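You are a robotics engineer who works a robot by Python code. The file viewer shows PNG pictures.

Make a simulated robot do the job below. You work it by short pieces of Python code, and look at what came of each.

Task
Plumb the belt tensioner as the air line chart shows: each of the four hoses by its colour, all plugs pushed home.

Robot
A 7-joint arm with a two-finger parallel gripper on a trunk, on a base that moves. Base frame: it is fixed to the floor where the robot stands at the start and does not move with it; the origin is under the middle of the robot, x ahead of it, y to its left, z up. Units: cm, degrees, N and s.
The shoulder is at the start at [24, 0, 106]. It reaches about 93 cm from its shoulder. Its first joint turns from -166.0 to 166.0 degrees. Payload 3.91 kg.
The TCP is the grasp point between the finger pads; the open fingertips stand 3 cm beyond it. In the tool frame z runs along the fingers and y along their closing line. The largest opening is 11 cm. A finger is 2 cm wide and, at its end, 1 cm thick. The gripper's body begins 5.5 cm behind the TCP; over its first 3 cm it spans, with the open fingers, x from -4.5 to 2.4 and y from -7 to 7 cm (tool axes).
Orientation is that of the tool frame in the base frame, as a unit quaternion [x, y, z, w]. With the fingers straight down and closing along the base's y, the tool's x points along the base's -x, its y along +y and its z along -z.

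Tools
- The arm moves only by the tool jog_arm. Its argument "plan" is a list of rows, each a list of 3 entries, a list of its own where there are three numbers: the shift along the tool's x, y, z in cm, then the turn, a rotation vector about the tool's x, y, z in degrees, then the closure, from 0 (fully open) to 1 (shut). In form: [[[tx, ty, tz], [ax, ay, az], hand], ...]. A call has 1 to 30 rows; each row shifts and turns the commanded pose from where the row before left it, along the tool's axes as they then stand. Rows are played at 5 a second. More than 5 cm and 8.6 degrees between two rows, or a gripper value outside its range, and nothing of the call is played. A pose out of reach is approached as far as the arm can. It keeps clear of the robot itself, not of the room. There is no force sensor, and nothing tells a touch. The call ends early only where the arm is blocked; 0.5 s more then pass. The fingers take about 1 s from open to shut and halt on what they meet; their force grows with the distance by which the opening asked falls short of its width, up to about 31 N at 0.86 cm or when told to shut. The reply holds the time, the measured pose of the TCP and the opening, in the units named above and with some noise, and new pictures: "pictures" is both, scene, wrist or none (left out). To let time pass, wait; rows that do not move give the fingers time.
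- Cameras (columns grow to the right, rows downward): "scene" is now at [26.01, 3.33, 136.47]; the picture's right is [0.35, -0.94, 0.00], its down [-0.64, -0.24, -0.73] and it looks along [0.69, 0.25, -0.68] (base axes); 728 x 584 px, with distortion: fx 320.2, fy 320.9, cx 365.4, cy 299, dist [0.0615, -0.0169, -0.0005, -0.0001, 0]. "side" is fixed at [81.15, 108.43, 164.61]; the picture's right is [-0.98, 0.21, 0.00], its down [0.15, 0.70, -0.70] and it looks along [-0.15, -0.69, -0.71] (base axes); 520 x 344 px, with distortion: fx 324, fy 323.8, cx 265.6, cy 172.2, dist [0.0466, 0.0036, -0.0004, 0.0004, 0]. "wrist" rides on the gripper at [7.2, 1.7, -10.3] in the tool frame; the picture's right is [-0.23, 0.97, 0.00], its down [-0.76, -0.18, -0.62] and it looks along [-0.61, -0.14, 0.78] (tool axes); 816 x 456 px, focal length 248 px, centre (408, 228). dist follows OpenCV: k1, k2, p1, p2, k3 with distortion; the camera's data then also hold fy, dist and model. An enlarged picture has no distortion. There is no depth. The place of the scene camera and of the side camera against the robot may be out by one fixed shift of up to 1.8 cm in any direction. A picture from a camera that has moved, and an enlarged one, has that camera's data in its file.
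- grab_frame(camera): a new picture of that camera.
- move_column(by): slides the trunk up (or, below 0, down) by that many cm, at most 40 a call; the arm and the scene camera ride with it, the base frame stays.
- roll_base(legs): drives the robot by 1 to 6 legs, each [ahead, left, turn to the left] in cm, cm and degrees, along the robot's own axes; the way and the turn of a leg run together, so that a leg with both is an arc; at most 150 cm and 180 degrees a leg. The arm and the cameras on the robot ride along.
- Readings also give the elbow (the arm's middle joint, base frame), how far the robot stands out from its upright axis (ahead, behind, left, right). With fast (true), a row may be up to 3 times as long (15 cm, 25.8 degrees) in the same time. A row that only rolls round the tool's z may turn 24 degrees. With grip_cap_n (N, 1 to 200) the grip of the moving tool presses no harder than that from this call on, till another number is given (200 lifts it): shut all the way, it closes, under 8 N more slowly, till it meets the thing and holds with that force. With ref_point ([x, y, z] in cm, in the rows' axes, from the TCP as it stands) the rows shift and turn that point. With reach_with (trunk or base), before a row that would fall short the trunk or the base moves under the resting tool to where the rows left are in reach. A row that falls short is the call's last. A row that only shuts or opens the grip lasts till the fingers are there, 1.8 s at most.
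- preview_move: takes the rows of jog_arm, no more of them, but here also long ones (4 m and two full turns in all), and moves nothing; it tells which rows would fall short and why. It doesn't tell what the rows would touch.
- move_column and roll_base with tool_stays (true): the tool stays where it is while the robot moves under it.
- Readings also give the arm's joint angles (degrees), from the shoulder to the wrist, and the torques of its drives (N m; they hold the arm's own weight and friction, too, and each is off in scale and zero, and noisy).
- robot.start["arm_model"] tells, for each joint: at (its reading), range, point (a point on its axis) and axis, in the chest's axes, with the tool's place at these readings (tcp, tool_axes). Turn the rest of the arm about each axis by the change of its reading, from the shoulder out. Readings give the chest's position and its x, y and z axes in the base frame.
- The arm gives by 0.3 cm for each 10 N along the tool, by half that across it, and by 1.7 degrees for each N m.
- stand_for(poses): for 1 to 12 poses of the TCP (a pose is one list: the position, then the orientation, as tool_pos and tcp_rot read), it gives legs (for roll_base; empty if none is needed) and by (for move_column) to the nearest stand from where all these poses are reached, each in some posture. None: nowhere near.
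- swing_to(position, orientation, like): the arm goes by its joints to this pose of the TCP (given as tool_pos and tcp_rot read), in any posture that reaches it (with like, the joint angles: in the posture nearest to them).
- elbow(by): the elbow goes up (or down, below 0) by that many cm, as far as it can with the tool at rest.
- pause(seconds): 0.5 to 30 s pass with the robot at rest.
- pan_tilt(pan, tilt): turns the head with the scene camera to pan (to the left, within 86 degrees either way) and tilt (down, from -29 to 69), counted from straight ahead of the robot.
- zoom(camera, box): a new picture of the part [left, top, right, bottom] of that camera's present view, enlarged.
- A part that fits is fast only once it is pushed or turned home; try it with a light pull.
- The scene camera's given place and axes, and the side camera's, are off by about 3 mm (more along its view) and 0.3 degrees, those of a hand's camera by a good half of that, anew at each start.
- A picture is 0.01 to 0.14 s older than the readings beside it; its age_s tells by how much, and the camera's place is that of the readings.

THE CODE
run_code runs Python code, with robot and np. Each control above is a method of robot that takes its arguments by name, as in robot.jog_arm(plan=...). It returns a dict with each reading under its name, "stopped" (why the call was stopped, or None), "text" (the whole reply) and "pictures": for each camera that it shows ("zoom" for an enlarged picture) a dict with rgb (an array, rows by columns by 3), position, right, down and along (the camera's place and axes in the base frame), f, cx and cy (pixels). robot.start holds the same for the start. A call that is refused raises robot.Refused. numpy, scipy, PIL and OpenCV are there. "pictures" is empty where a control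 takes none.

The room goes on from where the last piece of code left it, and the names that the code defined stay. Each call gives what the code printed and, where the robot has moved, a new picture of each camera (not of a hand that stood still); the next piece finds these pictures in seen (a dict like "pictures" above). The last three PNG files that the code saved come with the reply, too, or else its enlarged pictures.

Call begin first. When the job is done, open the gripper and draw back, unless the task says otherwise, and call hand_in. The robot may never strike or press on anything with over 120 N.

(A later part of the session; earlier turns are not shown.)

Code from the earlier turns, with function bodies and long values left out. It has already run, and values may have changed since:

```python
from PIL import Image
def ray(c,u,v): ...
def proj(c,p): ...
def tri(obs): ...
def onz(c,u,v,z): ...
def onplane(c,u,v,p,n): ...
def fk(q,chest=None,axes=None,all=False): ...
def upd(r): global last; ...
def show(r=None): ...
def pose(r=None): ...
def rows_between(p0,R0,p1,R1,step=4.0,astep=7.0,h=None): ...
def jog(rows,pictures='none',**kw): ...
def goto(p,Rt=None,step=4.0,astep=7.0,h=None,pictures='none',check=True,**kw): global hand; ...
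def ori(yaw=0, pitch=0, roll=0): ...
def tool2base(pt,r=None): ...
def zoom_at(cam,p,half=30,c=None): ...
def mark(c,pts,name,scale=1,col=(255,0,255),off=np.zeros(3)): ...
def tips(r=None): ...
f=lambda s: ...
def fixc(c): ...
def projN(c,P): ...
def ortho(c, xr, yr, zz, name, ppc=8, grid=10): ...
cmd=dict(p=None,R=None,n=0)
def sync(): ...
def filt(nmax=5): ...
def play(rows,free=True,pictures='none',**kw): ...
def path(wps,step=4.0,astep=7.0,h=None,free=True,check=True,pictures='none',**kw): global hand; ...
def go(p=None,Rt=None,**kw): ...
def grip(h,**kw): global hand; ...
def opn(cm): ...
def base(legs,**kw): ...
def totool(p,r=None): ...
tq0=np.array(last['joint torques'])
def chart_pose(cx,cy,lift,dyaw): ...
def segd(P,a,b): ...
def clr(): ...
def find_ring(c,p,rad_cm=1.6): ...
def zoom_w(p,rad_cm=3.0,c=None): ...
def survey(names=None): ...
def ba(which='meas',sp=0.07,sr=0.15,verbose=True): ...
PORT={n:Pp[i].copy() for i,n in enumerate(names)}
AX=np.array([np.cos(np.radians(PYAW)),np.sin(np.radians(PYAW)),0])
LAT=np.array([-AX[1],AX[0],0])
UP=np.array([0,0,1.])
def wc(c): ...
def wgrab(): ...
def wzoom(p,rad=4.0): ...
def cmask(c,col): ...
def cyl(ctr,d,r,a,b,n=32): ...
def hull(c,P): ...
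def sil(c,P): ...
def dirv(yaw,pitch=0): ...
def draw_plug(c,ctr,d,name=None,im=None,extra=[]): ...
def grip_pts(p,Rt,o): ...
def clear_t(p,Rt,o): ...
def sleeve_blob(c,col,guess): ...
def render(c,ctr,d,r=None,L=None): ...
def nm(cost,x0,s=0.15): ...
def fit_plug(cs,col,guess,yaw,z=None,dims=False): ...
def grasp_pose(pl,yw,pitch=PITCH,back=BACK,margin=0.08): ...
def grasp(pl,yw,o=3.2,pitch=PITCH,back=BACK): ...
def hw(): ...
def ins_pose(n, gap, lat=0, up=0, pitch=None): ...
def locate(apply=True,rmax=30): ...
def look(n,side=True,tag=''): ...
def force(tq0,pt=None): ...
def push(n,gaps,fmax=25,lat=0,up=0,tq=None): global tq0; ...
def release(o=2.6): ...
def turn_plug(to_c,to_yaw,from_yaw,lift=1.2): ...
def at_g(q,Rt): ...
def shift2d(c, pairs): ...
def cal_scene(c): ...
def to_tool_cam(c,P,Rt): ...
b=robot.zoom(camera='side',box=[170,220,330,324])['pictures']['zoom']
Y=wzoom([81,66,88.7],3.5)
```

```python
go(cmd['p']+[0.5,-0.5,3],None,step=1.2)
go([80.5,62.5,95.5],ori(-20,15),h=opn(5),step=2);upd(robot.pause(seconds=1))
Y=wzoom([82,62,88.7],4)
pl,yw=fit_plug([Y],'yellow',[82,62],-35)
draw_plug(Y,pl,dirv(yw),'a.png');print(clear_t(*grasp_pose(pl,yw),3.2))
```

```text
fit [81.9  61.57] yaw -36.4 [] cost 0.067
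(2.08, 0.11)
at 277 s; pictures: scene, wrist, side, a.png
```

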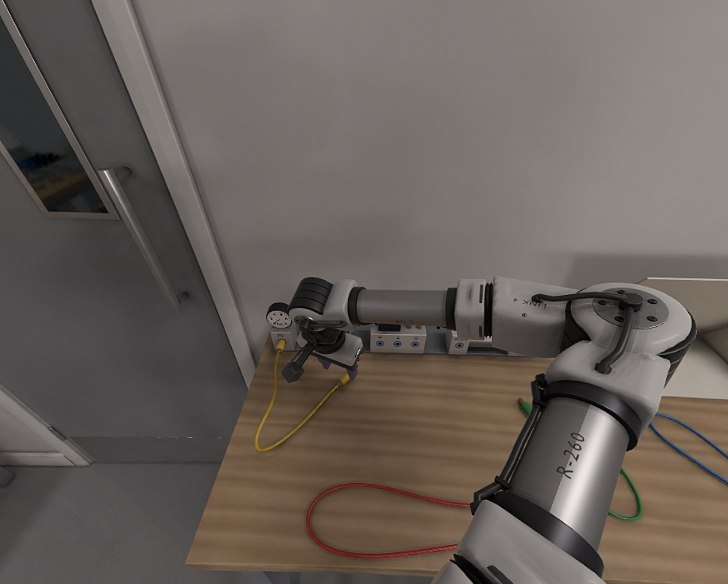

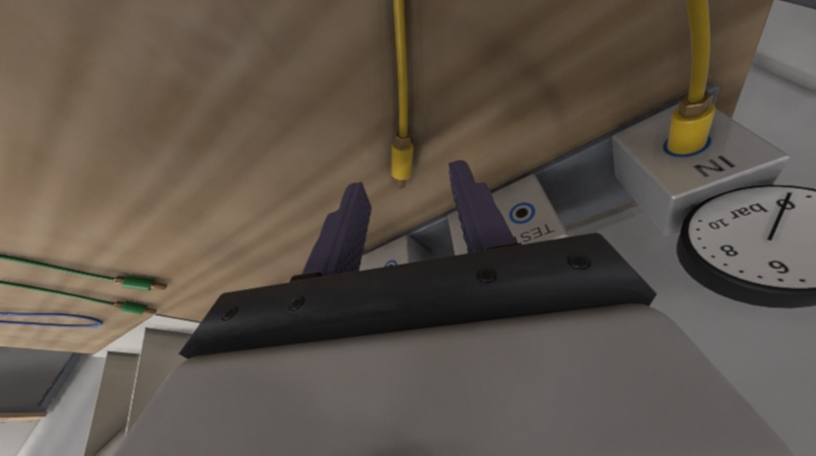

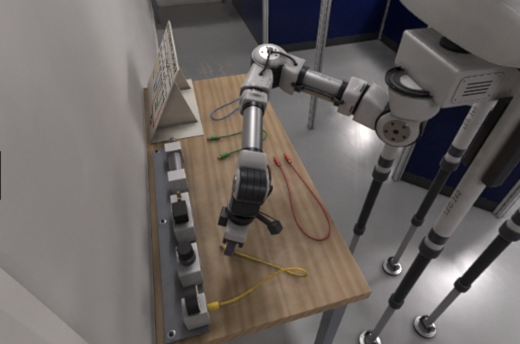

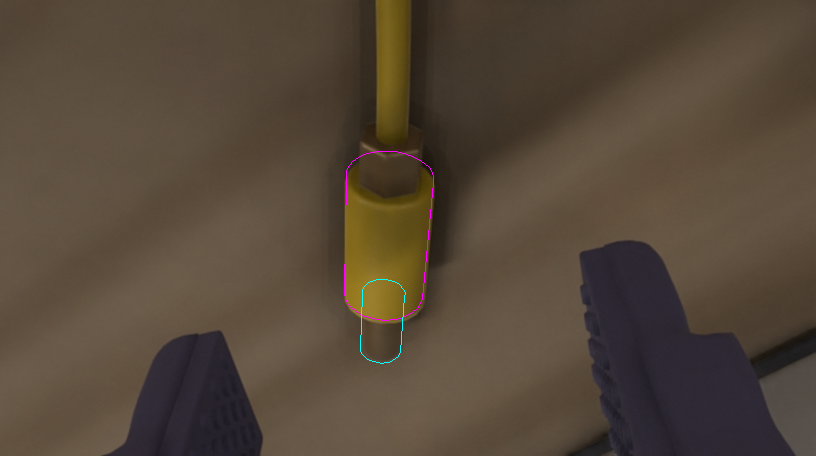

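```python
grasp(pl,yw)
def approach(n,side=True):
    p,Rt=ins_pose(n,2.5)
    mid=(cmd['p']+p)/2;mid[2]=p[2]
    path([(cmd['p']+UP*1.5,None),(p,Rt)],step=1.5,astep=6);locate()
    go(*ins_pose(n,0.6),step=0.7,free=False);locate()
    go(*ins_pose(n,0.25),step=0.4,free=False);show()
    return look(n,side)
H=approach('TEST')
```

```text
t 279.3 pos [80.98, 62.44, 91.14] rot [0.309, 0.935, -0.054, 0.165] open 3.23 stopped None
  q [36.9, 97.8, -105.1, 119.1, -108.1, 83.0, -58.5] tq [-0.04, 15.58, 8.04, -0.28, -0.31, 0.07, -0.08] elbow [66.79, 32.83, 120.82] base [12.11, 51.52, 0.1] chest [25.85, 51.61, 117.0]
t 281.8 pos [80.99, 62.45, 91.14] rot [0.308, 0.935, -0.055, 0.165] open 1.36 stopped None
  q [37.0, 97.8, -105.1, 119.1, -108.1, 82.9, -58.5] tq [-0.26, 15.38, 8.09, -0.18, -0.3, 0.16, -0.03] elbow [66.79, 32.83, 120.82] base [12.11, 51.52, 0.1] chest [25.85, 51.61, 117.0]
{'c': array([-0.26,  0.  ,  2.76]), 'd': array([-0.94,  0.  ,  0.34])}
locate ['P', 'A', 'B'] err [ 0.07 -0.02  0.01  0.   -0.    0.04] cost 0.2
locate ['P', 'A', 'B'] err [ 0.   -0.04 -0.08  0.01  0.01  0.03] cost 0.3
t 285.4 pos [84.69, 67.33, 94.47] rot [-0.038, 0.984, 0.008, 0.171] open 1.36 stopped None
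  q [36.4, 99.9, -101.3, 114.8, -105.6, 70.6, -101.5] tq [-0.5, 15.69, 8.65, -0.91, -0.37, -0.13, -0.03] elbow [66.69, 33.44, 122.42] base [12.11, 51.52, 0.1] chest [25.85, 51.61, 116.99]
at 285 s; pictures: scene, wrist, side, a.png, b.png
```

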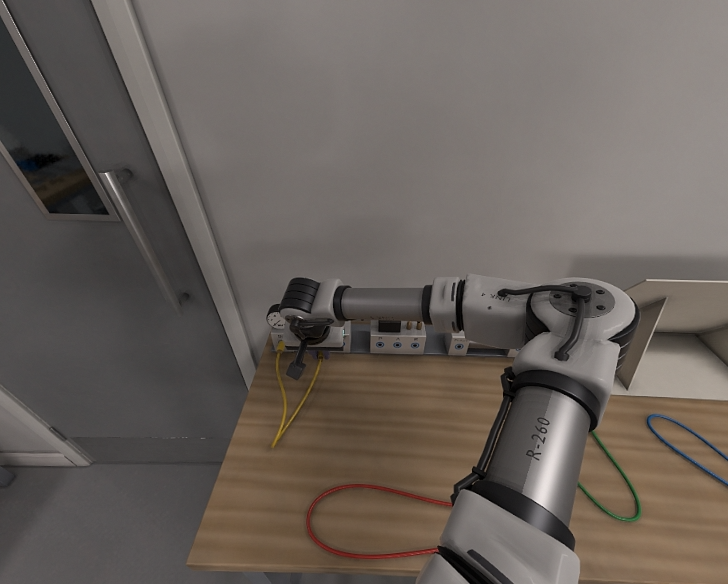

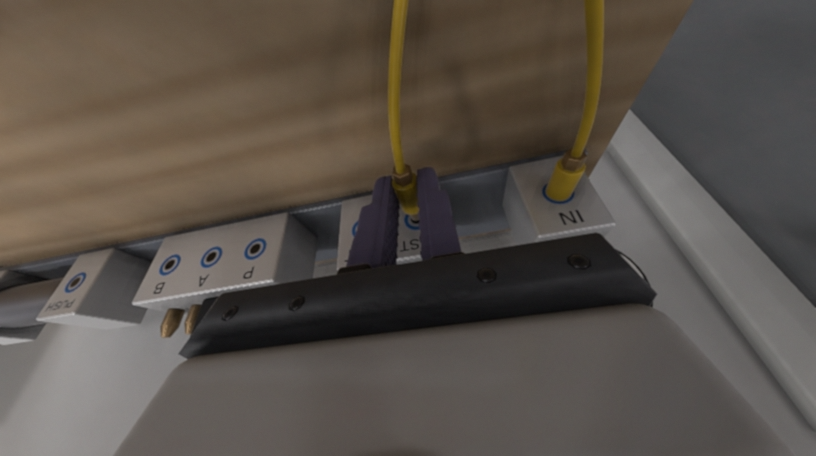

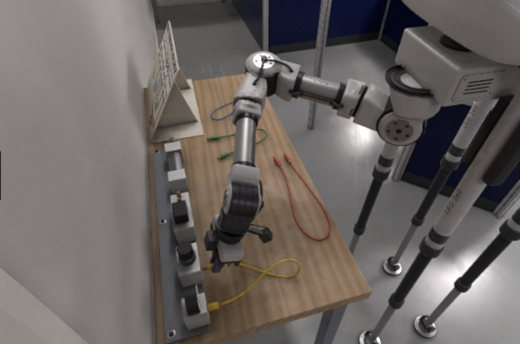

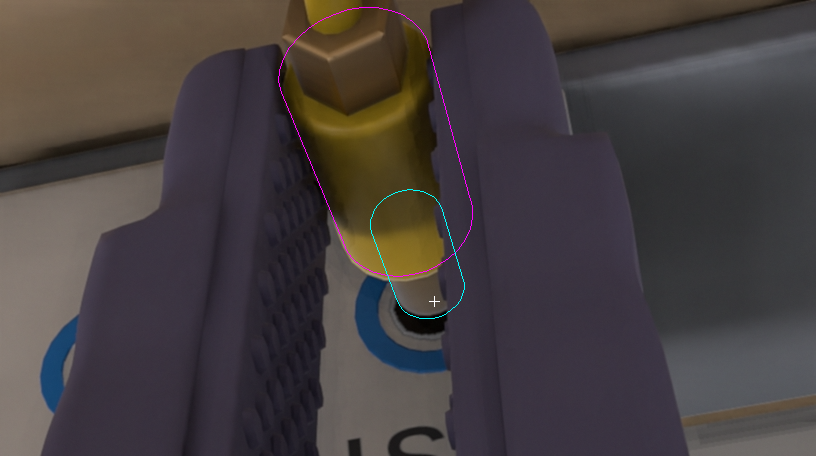

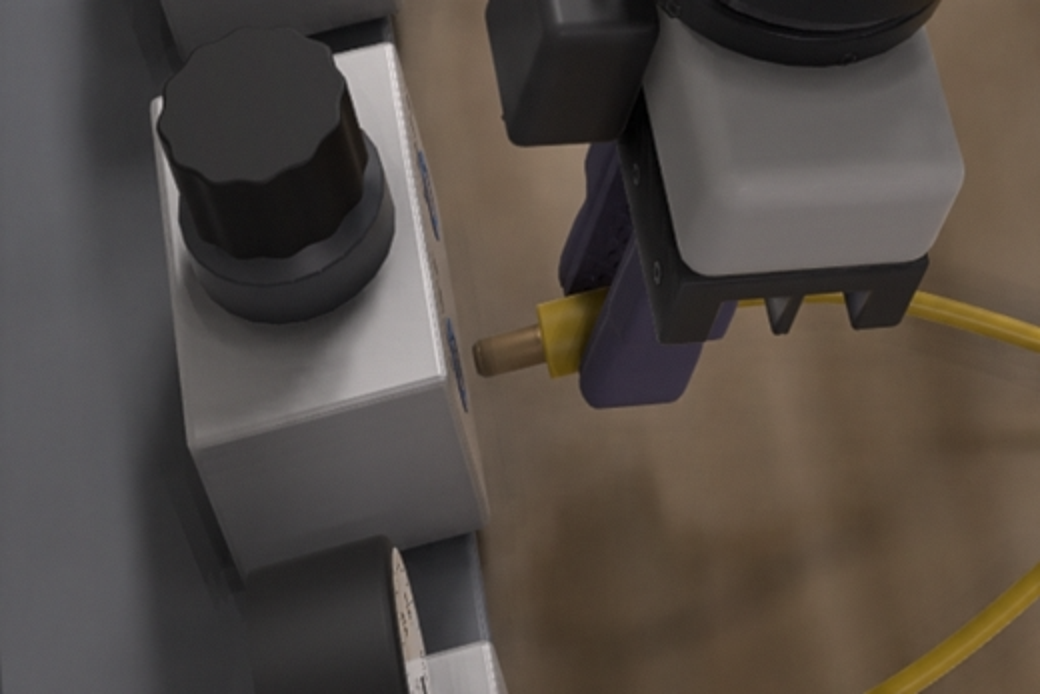

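```python
def seat(n,lat=0,up=0):
    if not push(n,[0.0,-0.25,-0.5,-0.7],fmax=9,lat=lat,up=up): return False
    if not push(n,[-1.0,-1.3,-1.6,-1.9,-2.1,-2.3],fmax=27,lat=lat,up=up,tq=tq0): return False
    depth=2.3+(pose()[0]-cmd['p'])@AX;print('depth %.2f'%depth)
    push(n,[-1.8,-depth,-depth+0.25],fmax=27,lat=lat,up=up,tq=tq0)
    push(n,[-1.7,-2.05,-depth-0.03],fmax=27,lat=lat,up=up,tq=tq0)
    return True
ok=seat('TEST');print(ok)
H=look('TEST')
```

```text
gap 0.00 F [-0.29 -0.   -0.19] dev [-0.16  0.15  0.17] open 1.36
gap -0.25 F [0.24 0.59 1.68] dev [-0.06  0.   -0.06] open 1.36
gap -0.50 F [2.32 2.31 2.24] dev [-0.22  0.01  0.12] open 1.36
gap -0.70 F [4.12 1.93 2.26] dev [-0.33  0.1  -0.01] open 1.36
gap -1.00 F [4.35 1.56 2.73] dev [-0.13 -0.02  0.09] open 1.36
gap -1.30 F [9.11 2.47 2.03] dev [-0.46  0.    0.01] open 1.36
gap -1.60 F [13.22  2.74  2.01] dev [-0.51 -0.05  0.16] open 1.36
gap -1.90 F [12.12  2.98  2.37] dev [-0.53  0.21 -0.03] open 1.36
gap -2.10 F [13.71  2.42  2.71] dev [-0.69  0.21 -0.03] open 1.36
gap -2.30 F [18.92  3.04  1.94] dev [-0.88  0.21 -0.02] open 1.36
depth 1.42
gap -1.80 F [7.52 3.13 2.72] dev [-0.4   0.21 -0.05] open 1.36
gap -1.42 F [0.42 2.23 3.14] dev [-0.03  0.2  -0.07] open 1.36
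gap -1.17 F [-6.59  2.05  3.24] dev [0.21 0.02 0.01] open 1.36
gap -1.70 F [4.93 3.17 2.26] dev [-0.31  0.02  0.03] open 1.36
gap -2.05 F [11.99  2.29  1.98] dev [-0.64  0.01  0.05] open 1.36
gap -1.45 F [0.75 3.05 2.8 ] dev [-0.05  0.02  0.03] open 1.36
True
at 298 s; pictures: scene, wrist, side, a.png, b.png
```

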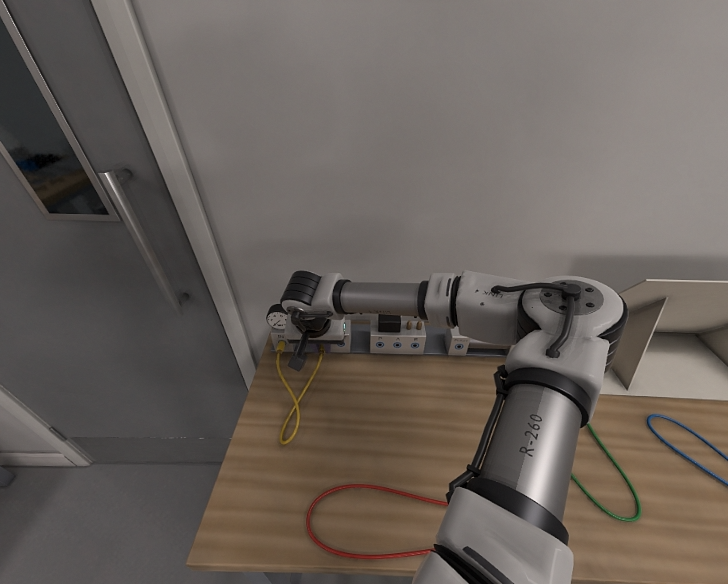

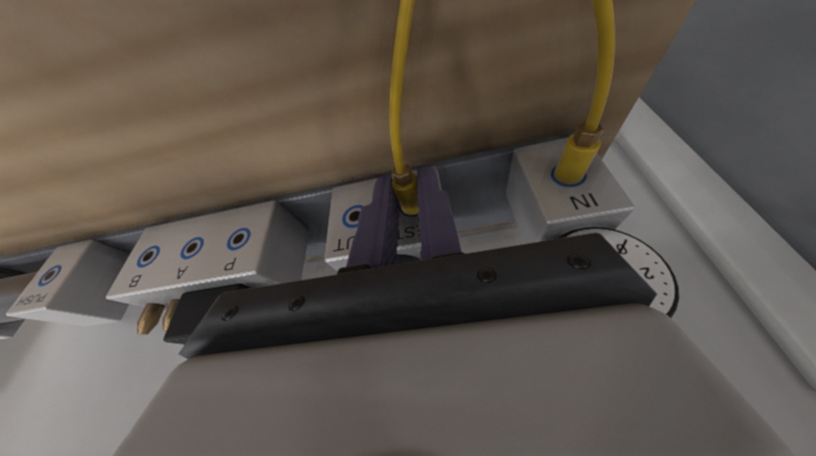

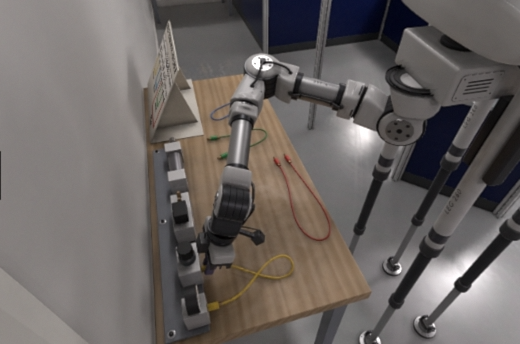

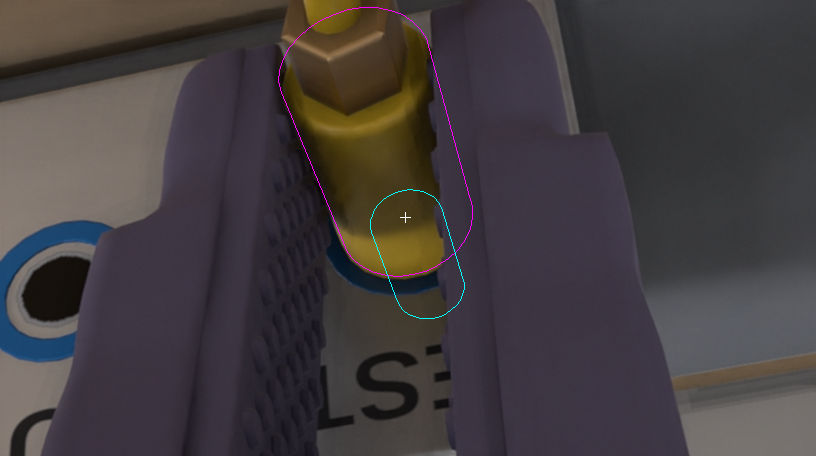

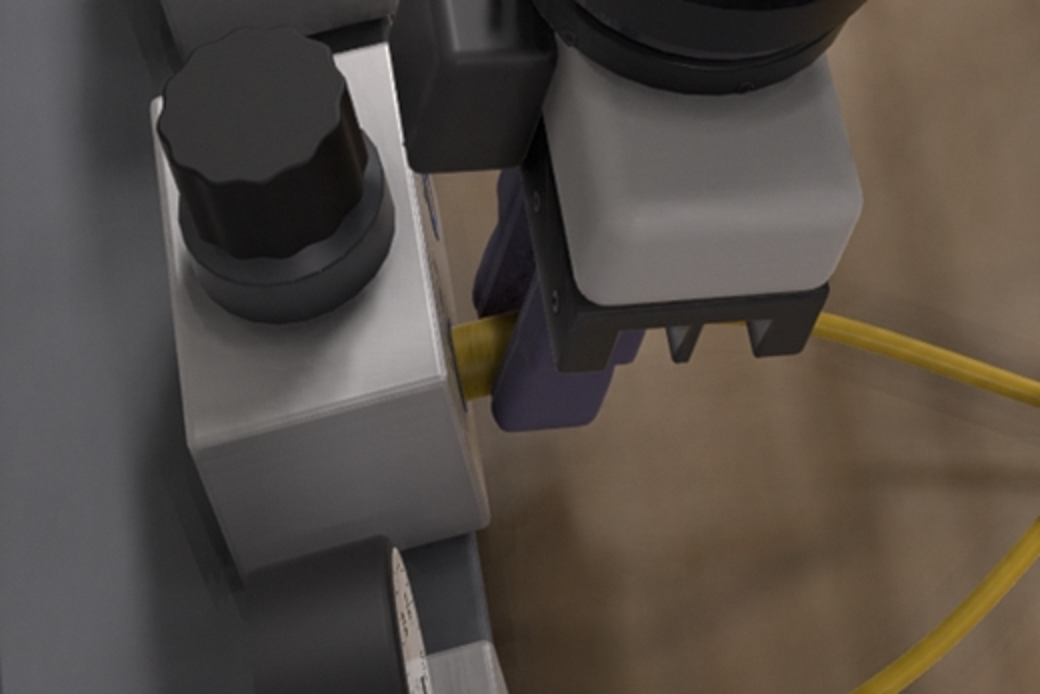

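```python
release()
b=zoom_at('side',PORT['TEST']-AX*3+LAT*3,36);Image.fromarray(b['rgb']).resize((1040,694),Image.BICUBIC).save('b.png')
go([74,55,112],ori(-30,0))
base([[0,-42,0]]);show()
go([79,0,98],ori(-53,0),h=opn(2.4));show()
W=wzoom([79.5,0,88.2],5);ortho(W,(73,86),(-8,7),88.2,'a.png',ppc=45,grid=1)
```

```text
base [11.97, 9.47, 0.2] None
t 305.9 pos [74.11, 12.81, 112.16] rot [0.257, 0.966, 0.001, 0.001] open 2.57 stopped None
  q [61.1, 110.9, -75.4, 121.7, -64.9, 90.7, -86.4] tq [-0.51, 12.97, 7.49, -2.95, 0.05, -0.05, -0.01] elbow [55.35, -17.83, 130.69] base [11.97, 9.47, 0.2] chest [26.09, 9.48, 117.02]
t 307.4 pos [78.77, 0.13, 98.08] rot [0.448, 0.894, 0.002, 0.001] open 2.35 stopped None
  q [70.8, 100.9, -94.3, 116.5, -82.0, 81.2, -81.9] tq [-0.2, 14.64, 8.29, -0.77, 0.01, -0.14, -0.01] elbow [51.19, -22.66, 123.71] base [11.97, 9.51, 0.2] chest [25.94, 9.45, 116.97]
at 307 s; pictures: scene, wrist, side, b.png, a.png
```

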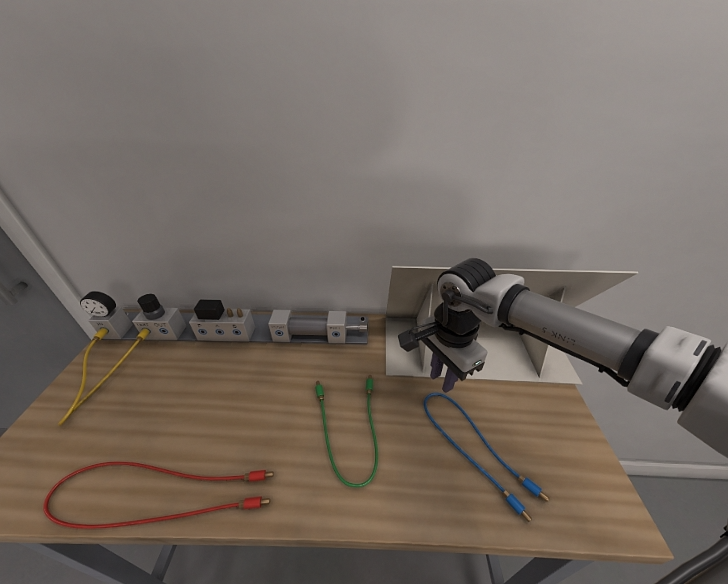

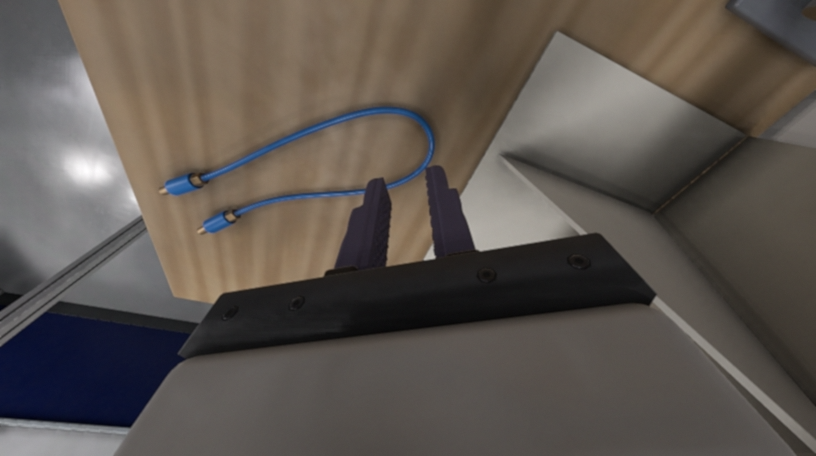

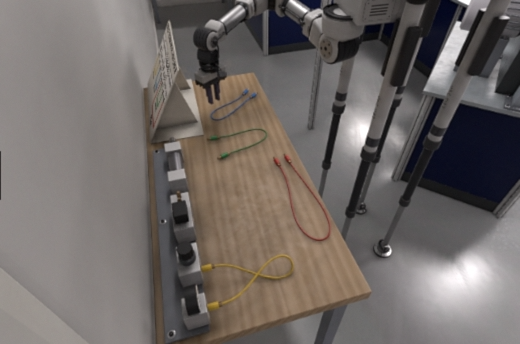

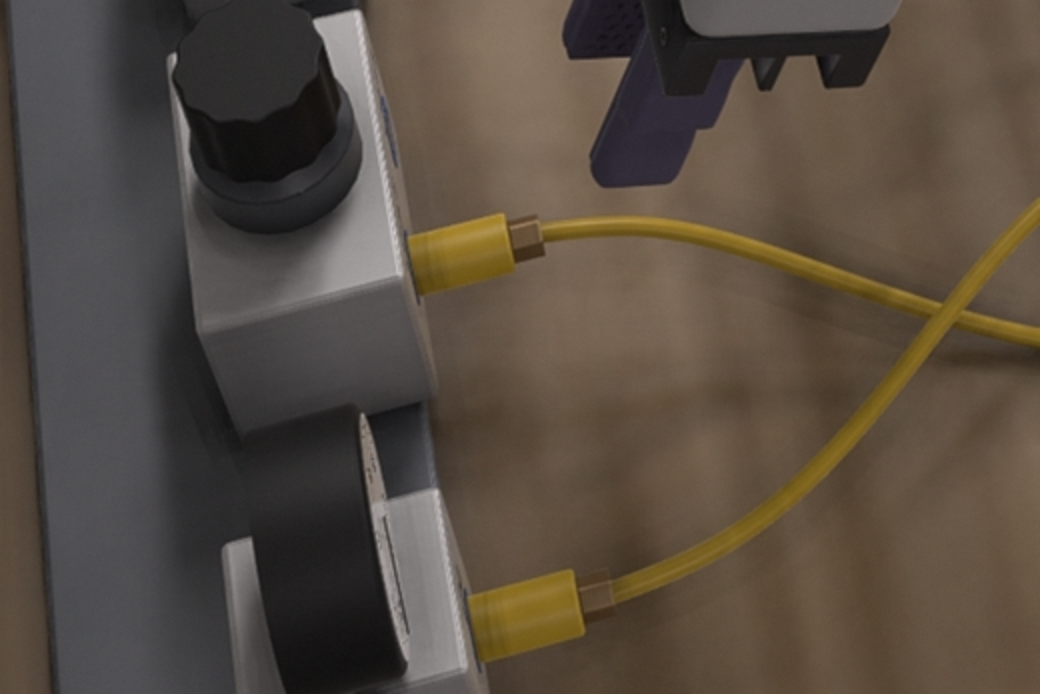

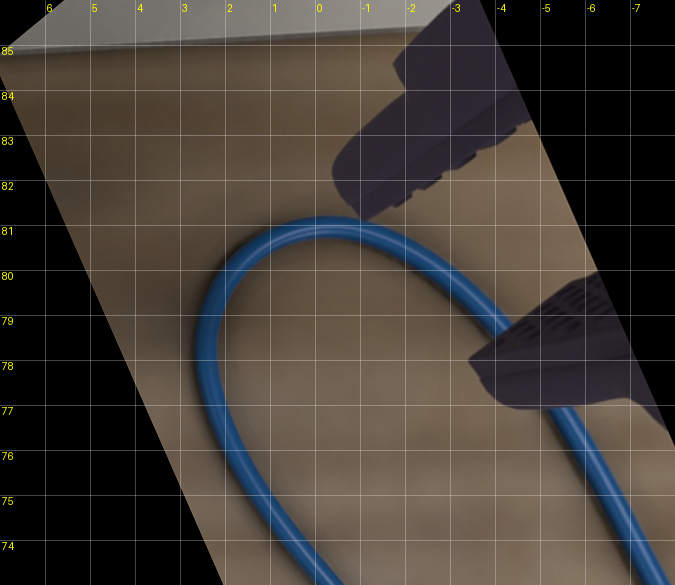

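```python
go([80.4,1.35,92.5],ori(-50,0))
go([80.4,1.35,91.05],None,step=1);show()
grip(1.0,grip_cap_n=15);show()
path([([79.5,0.5,97],None),([76,-2.5,107],None),([72,-6,115],None),([69,-8,120.5],None)],step=1.5);upd(robot.pause(seconds=1));show()
a=zoom_at('scene',[69,-8,103],130)
```

```text
t 309.0 pos [80.52, 1.3, 91.31] rot [0.422, 0.907, -0.003, 0.003] open 2.35 stopped None
  q [65.9, 96.0, -102.0, 113.5, -89.5, 76.9, -82.9] tq [-0.7, 15.13, 8.22, -0.34, -0.04, -0.08, 0.0] elbow [53.86, -21.68, 119.91] base [11.97, 9.51, 0.2] chest [25.95, 9.46, 116.97]
t 310.9 pos [80.36, 1.4, 91.09] rot [0.422, 0.907, -0.003, 0.003] open 0.46 stopped None
  q [66.0, 96.0, -102.1, 113.4, -89.5, 76.8, -83.0] tq [-0.37, 15.56, 8.32, -0.17, 0.04, -0.04, -0.02] elbow [53.86, -21.96, 120.06] base [11.97, 9.51, 0.2] chest [25.95, 9.46, 116.97]
t 317.5 pos [69.11, -7.95, 120.59] rot [0.422, 0.907, -0.003, 0.003] open 0.46 stopped None
  q [92.5, 111.5, -63.8, 115.4, -59.0, 102.6, -98.5] tq [-0.29, 12.94, 7.32, -3.47, 0.03, -0.04, -0.01] elbow [37.74, -23.41, 131.28] base [11.97, 9.51, 0.2] chest [26.03, 9.56, 117.0]
at 318 s; pictures: scene, wrist, side, 631_zoom.png
```

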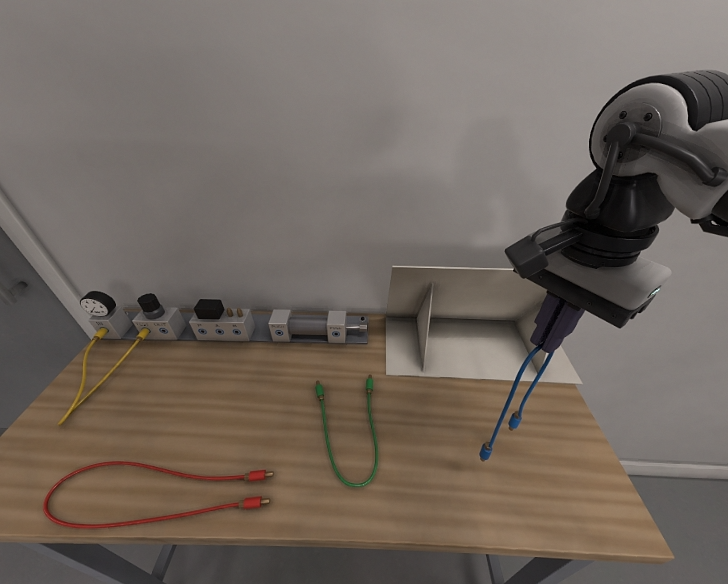

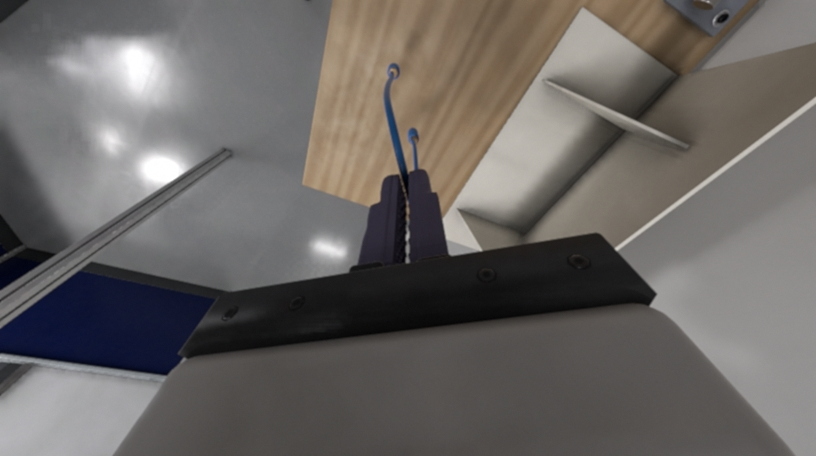

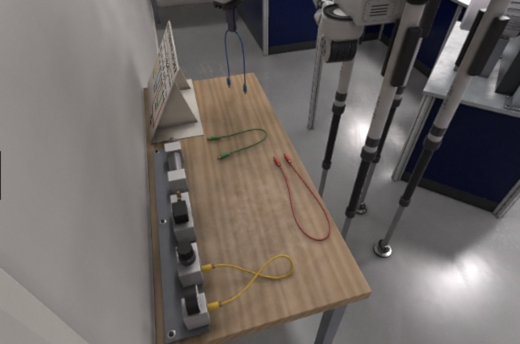

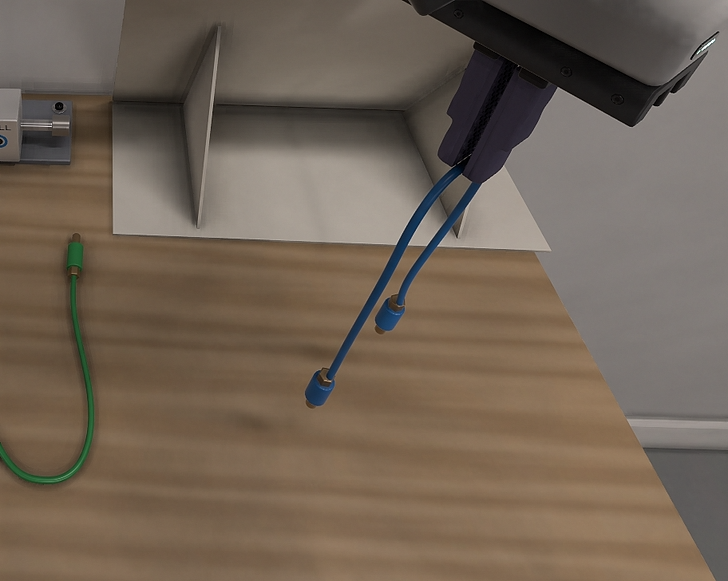

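```python
b=zoom_at('side',[69,-8,96],30)
t1=tri([(fixc(a),310,407),(fixc(seen['side']),245.5,93.5)]);t2=tri([(fixc(a),380,333),(fixc(seen['side']),229,86)]);print(t1,t2)
go([76,16,121.5],ori(-86,0),step=2,astep=6)
base([[0,35,0]]);show()
go([84.5,58.3,120.5],None,step=1.2);upd(robot.pause(seconds=2))
a=zoom_at('scene',[84.5,58.3,93],60);b=zoom_at('side',[84.5,58.3,93],45)
```

```text
(array([65.81, -4.33, 93.93]), [0.07, 0.07]) (array([ 71.74, -10.44,  94.58]), [0.08, 0.08])
base [11.81, 44.32, 0.4] None
t 328.9 pos [75.8, 51.2, 121.66] rot [0.683, 0.731, -0.001, 0.001] open 0.46 stopped None
  q [53.7, 116.7, -68.5, 108.5, -57.5, 99.9, -30.7] tq [-0.08, 12.71, 7.51, -3.82, 0.04, -0.02, -0.03] elbow [57.26, 21.4, 134.29] base [11.81, 44.32, 0.4] chest [25.83, 44.5, 116.89]
at 335 s; pictures: scene, wrist, side, 634_zoom.png, 642_zoom.png, 644_zoom.png
```

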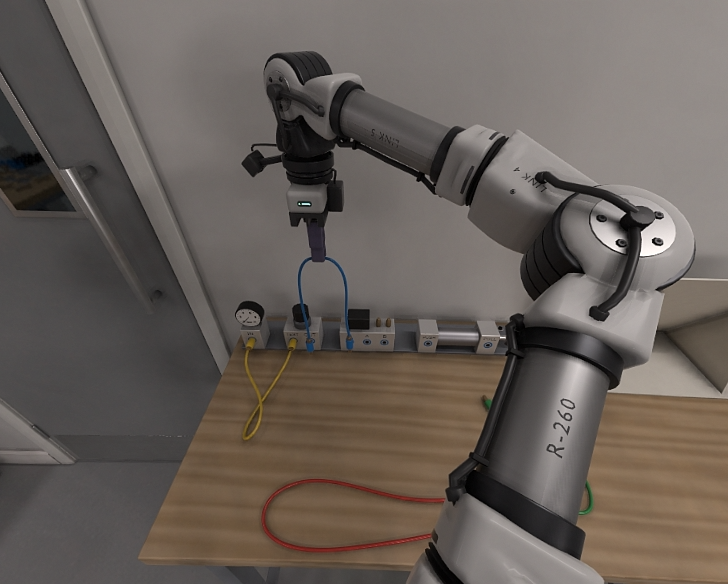

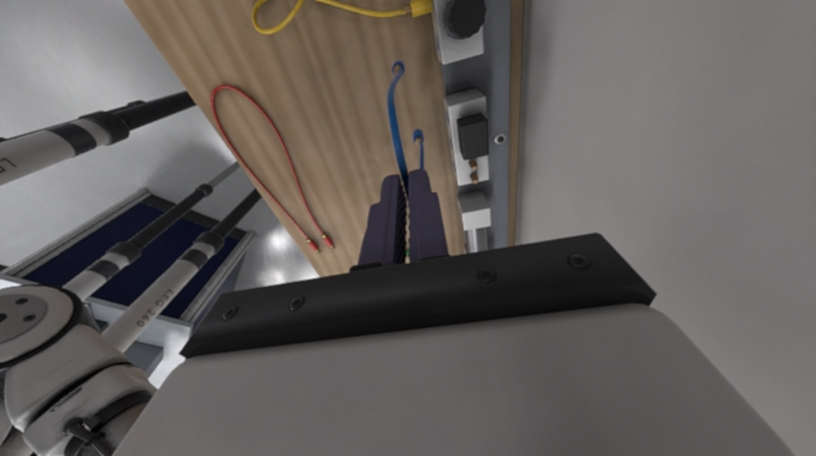

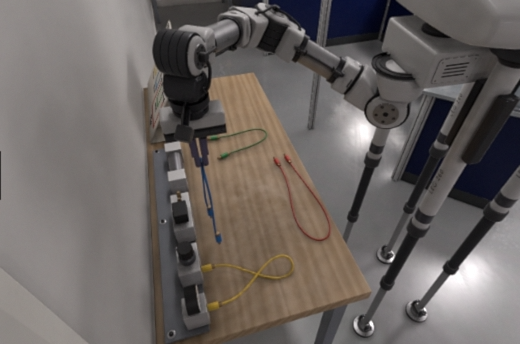

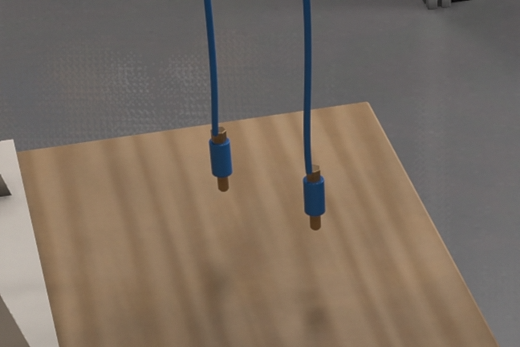

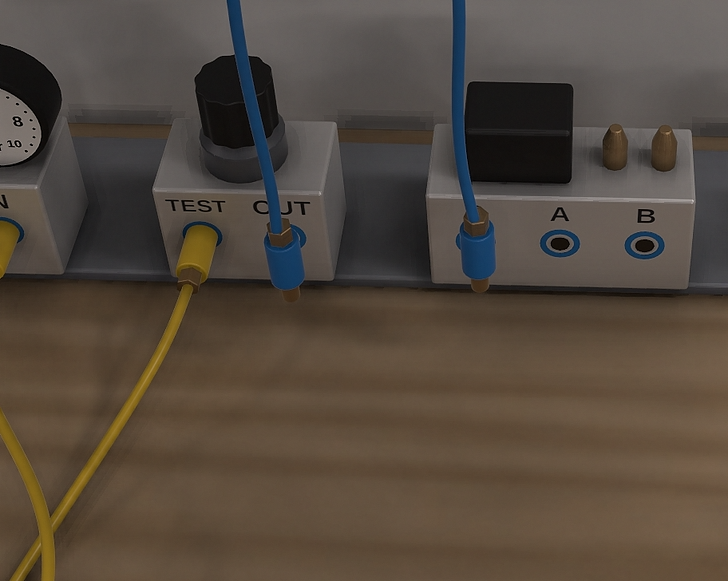

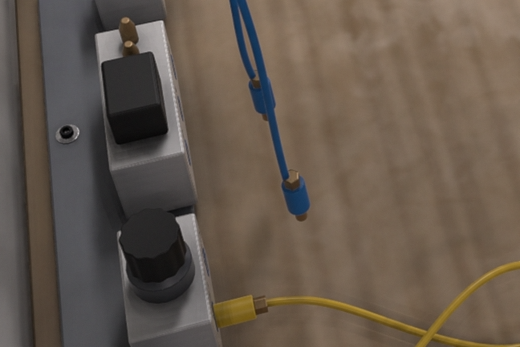

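```python
def lay(x0,y0,L,ydrift=-0.07,hend=1.0,extra=1.6):
    wps=[([x0,y0,91+L+0.6],None)]
    for th,e in [(7,0),(19,0.15),(34,0.3),(49,0.5),(63,0.65),(78,0.8),(90,1.0)]:
        Le=L+extra*e;dx=Le*np.sin(np.radians(th));h=max(hend,Le*np.cos(np.radians(th))-(0.1 if th==7 else 0))
        wps.append(([x0-dx,y0+ydrift*dx,91+h],None))
    path(wps,step=1.0)
lay(85,58.8,23.7)
show();grip(opn(2.0));go(cmd['p']+UP*7,None,step=2)
go([77,58,101],ori(4,15),h=opn(6));show()
W=wgrab();ortho(W,(70,92),(46,70),88.7,'a.png',ppc=30,grid=2)
```

```text
t 349.6 pos [59.84, 57.02, 92.09] rot [0.683, 0.731, -0.001, 0.001] open 0.46 stopped None
  q [43.9, 100.7, -102.8, 146.8, -94.7, 74.2, 8.8] tq [-0.36, 12.25, 6.11, 0.35, 0.02, -0.03, -0.02] elbow [64.0, 22.69, 122.24] base [11.81, 44.32, 0.4] chest [25.83, 44.47, 116.84]
Traceback (most recent call last):
  File "code64", line 9, in <module>
    show();grip(opn(2.0));go(cmd['p']+UP*7,None,step=2)
                          ~~^^^^^^^^^^^^^^^^^^^^^^^^^^^
  File "code16", line 37, in go
    def go(p=None,Rt=None,**kw): return path([(p,Rt)],**kw)
                                        ~~~~^^^^^^^^^^^^^^^
  File "code16", line 35, in path
    if 'every row is in reach' not in t: raise RuntimeError('preview: '+t)
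                                         ^^^^^^^^^^^^^^^^^^^^^^^^^^^^^^^^^
RuntimeError: preview: would fall short: row 1 (row 1: joint 4 at its end (1 is at the shoulder); short by 0.9 cm and 0.0 degrees; the last pose is in reach with the trunk moved by -5.0 cm; with reach_with the robot looks for a place from which the rows are in reach)
at 351 s; pictures: scene, wrist, side
```

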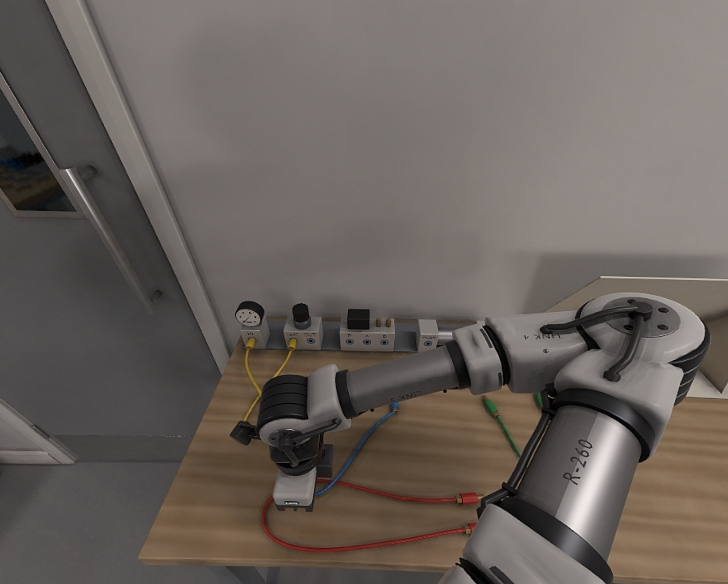

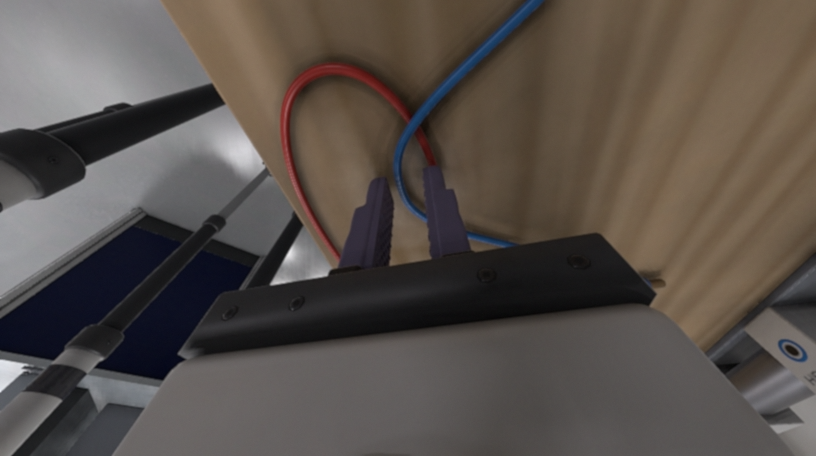

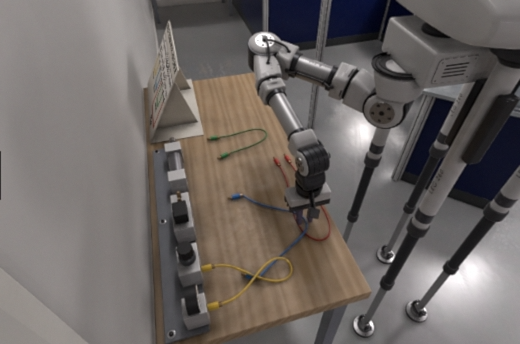

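```python
go(cmd['p']+[1.2,0.5,1.5],None,step=1)
go([64,58,100],None,step=2)
go([74,58,106],ori(4,8),h=opn(8));show()
W=wgrab();ortho(W,(58,92),(38,82),88.7,'a.png',ppc=20,grid=2)
b=robot.zoom(camera='side',box=[170,180,340,324])['pictures']['zoom'];Image.fromarray(b['rgb']).resize((1040,694),Image.BICUBIC).save('b.png')
```

```text
t 356.0 pos [73.89, 58.03, 106.11] rot [-0.038, 0.997, 0.001, 0.069] open 8.04 stopped None
  q [44.7, 102.5, -80.2, 126.2, -81.9, 88.8, -101.4] tq [-0.41, 13.86, 7.69, -1.55, -0.22, -0.08, 0.02] elbow [63.14, 22.75, 124.97] base [11.81, 44.32, 0.4] chest [25.83, 44.48, 116.84]
at 356 s; pictures: scene, wrist, side, a.png, b.png
```

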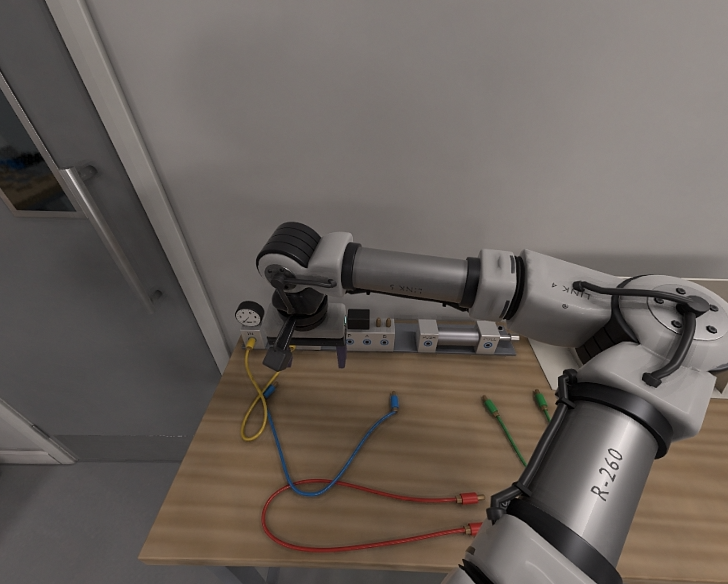

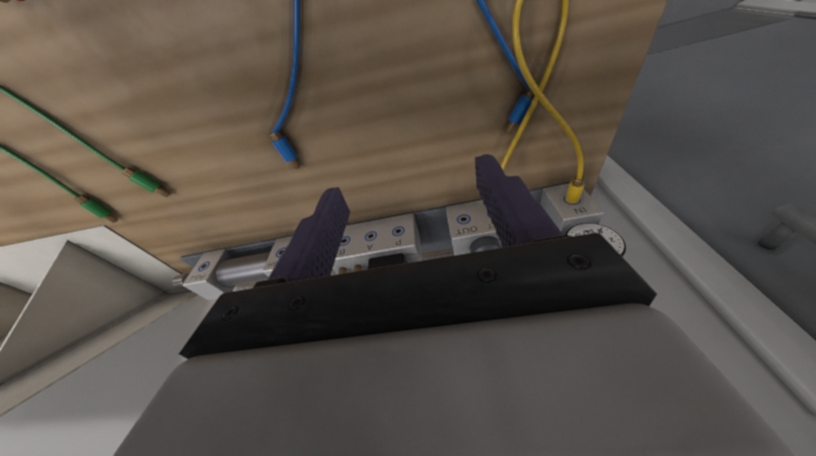

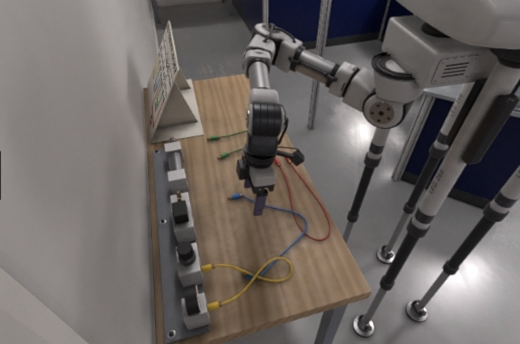

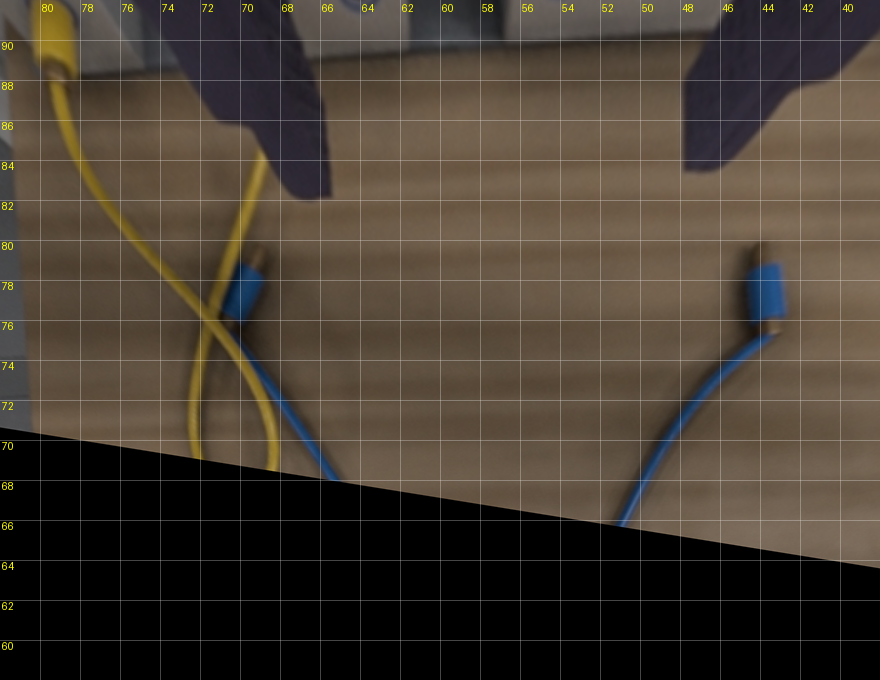

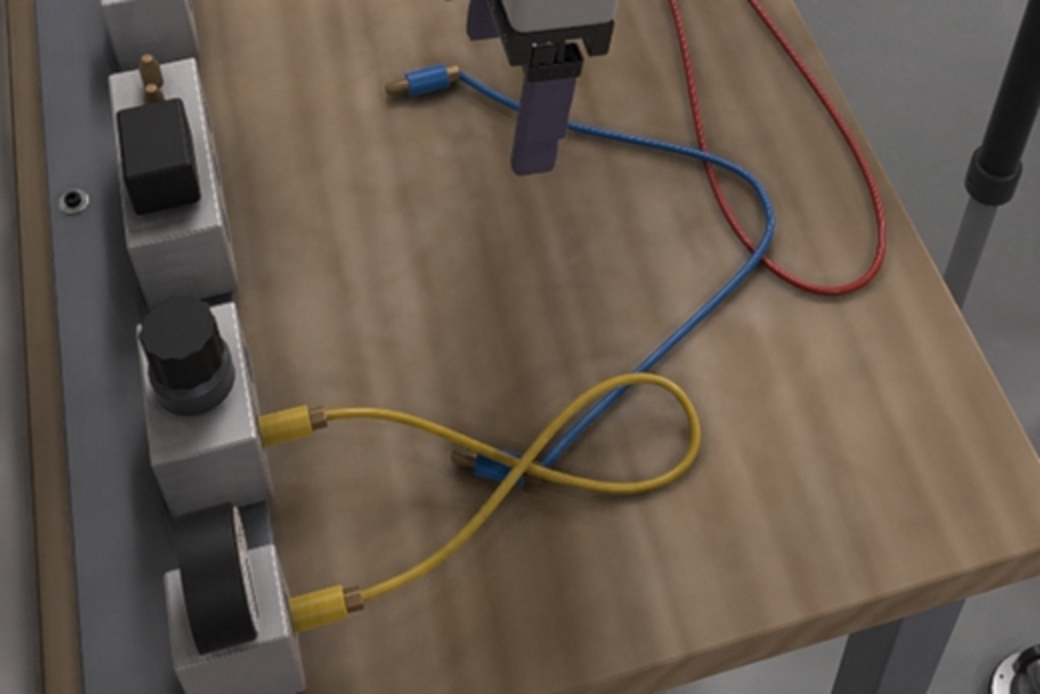

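```python
def hose_pts(c,col,z=88.2):
    m=cmask(c,col);v,u=np.nonzero(m)
    d=((u-c['cx'])/c['f'])[:,None]*c['right']+((v-c['cy'])/c['f'])[:,None]*c['down']+c['along']
    return c['position']+d*((z-c['position'][2])/d[:,2])[:,None]
def hose_at(c,col,guess,z=88.2,rad=1.3):
    P=hose_pts(c,col,z)[:,:2];g=np.array(guess[:2],float)
    g=P[np.argmin(np.linalg.norm(P-g,axis=1))]
    for i in range(2):
        Q=P[np.linalg.norm(P-g,axis=1)<rad];m=Q.mean(0);t=np.linalg.svd(Q-m)[2][0];g=m+t*((g-m)@t)
    return g,t
go([68,49.5,96],ori(-30,0),h=opn(2.4))
W=wzoom([68,49.5,88.2],4);g,t=hose_at(W,'blue',[68,49.5]);t*=np.sign(t[0]);hy=np.degrees(np.arctan2(t[1],t[0]));print(g,hy)
go([g[0],g[1],92.3],ori(hy,0));go([g[0],g[1],91.05],None,step=0.7)
grip(1.0,grip_cap_n=15);show()
path([([g[0]+0.3,g[1]-1,91.5],None),([g[0]+2,g[1]-14,91.5],ori(hy-6,0))],step=1.0);upd(robot.pause(seconds=1));show()
```

```text
[68.1  49.74] -27.648744589829246
t 362.3 pos [68.12, 49.74, 91.04] rot [0.24, 0.971, 0.001, -0.002] open 0.4 stopped None
  q [58.9, 92.6, -101.1, 136.7, -96.1, 80.4, -73.9] tq [-0.21, 12.78, 6.99, 0.79, 0.04, -0.04, -0.03] elbow [57.35, 15.63, 117.77] base [11.81, 44.32, 0.4] chest [25.83, 44.7, 116.98]
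t 367.1 pos [70.02, 35.74, 91.46] rot [0.288, 0.958, -0.002, -0.001] open 0.4 stopped None
  q [79.5, 95.9, -100.6, 132.2, -92.7, 78.4, -93.9] tq [-0.25, 13.4, 7.36, 0.33, 0.05, -0.04, -0.02] elbow [45.88, 10.06, 119.37] base [11.81, 44.32, 0.4] chest [25.9, 44.56, 116.41]
at 367 s; pictures: scene, wrist, side, 664_zoom.png
```

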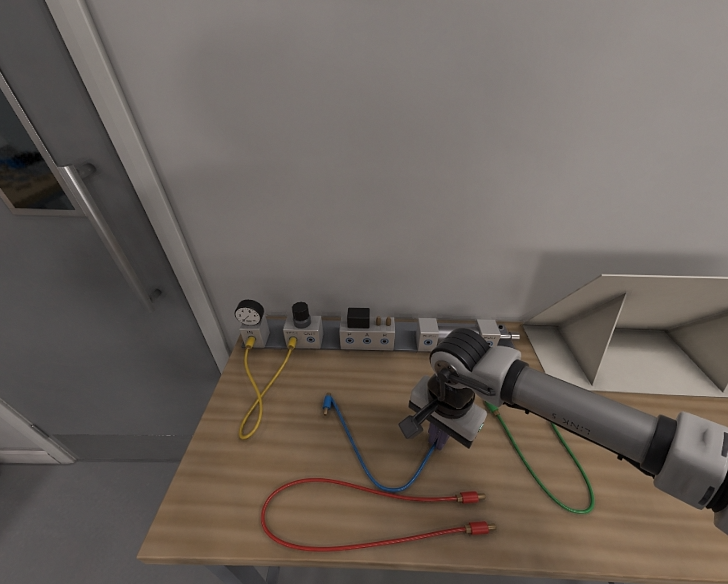

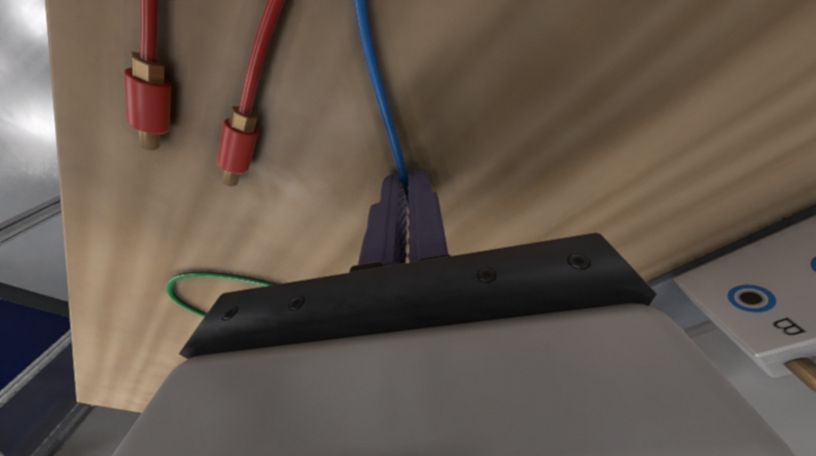

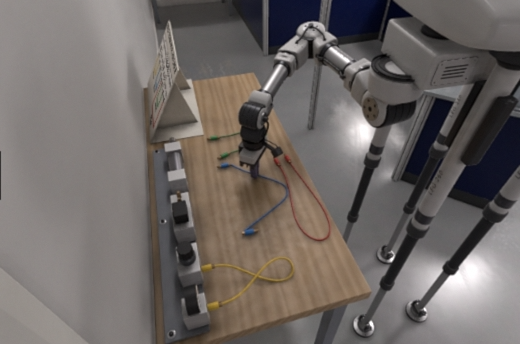

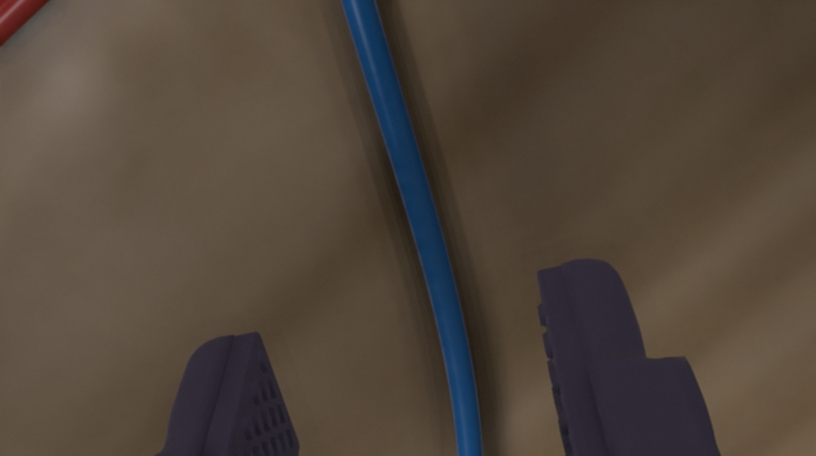

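```python
def top(name='a.png',xr=(50,95),yr=(10,82),ppc=13,zz=88.6):
    c=fixc(robot.zoom(camera='scene',box=[130,300,640,570])['pictures']['zoom']);ortho(c,xr,yr,zz,name,ppc=ppc,grid=5);return c
top('a.png')
go(cmd['p']+[1,0,0],ori(hy+14,0),step=0.6,astep=2);upd(robot.pause(seconds=1))
top('b.png');
```

```text
at 371 s; pictures: scene, wrist, side, a.png, b.png
```

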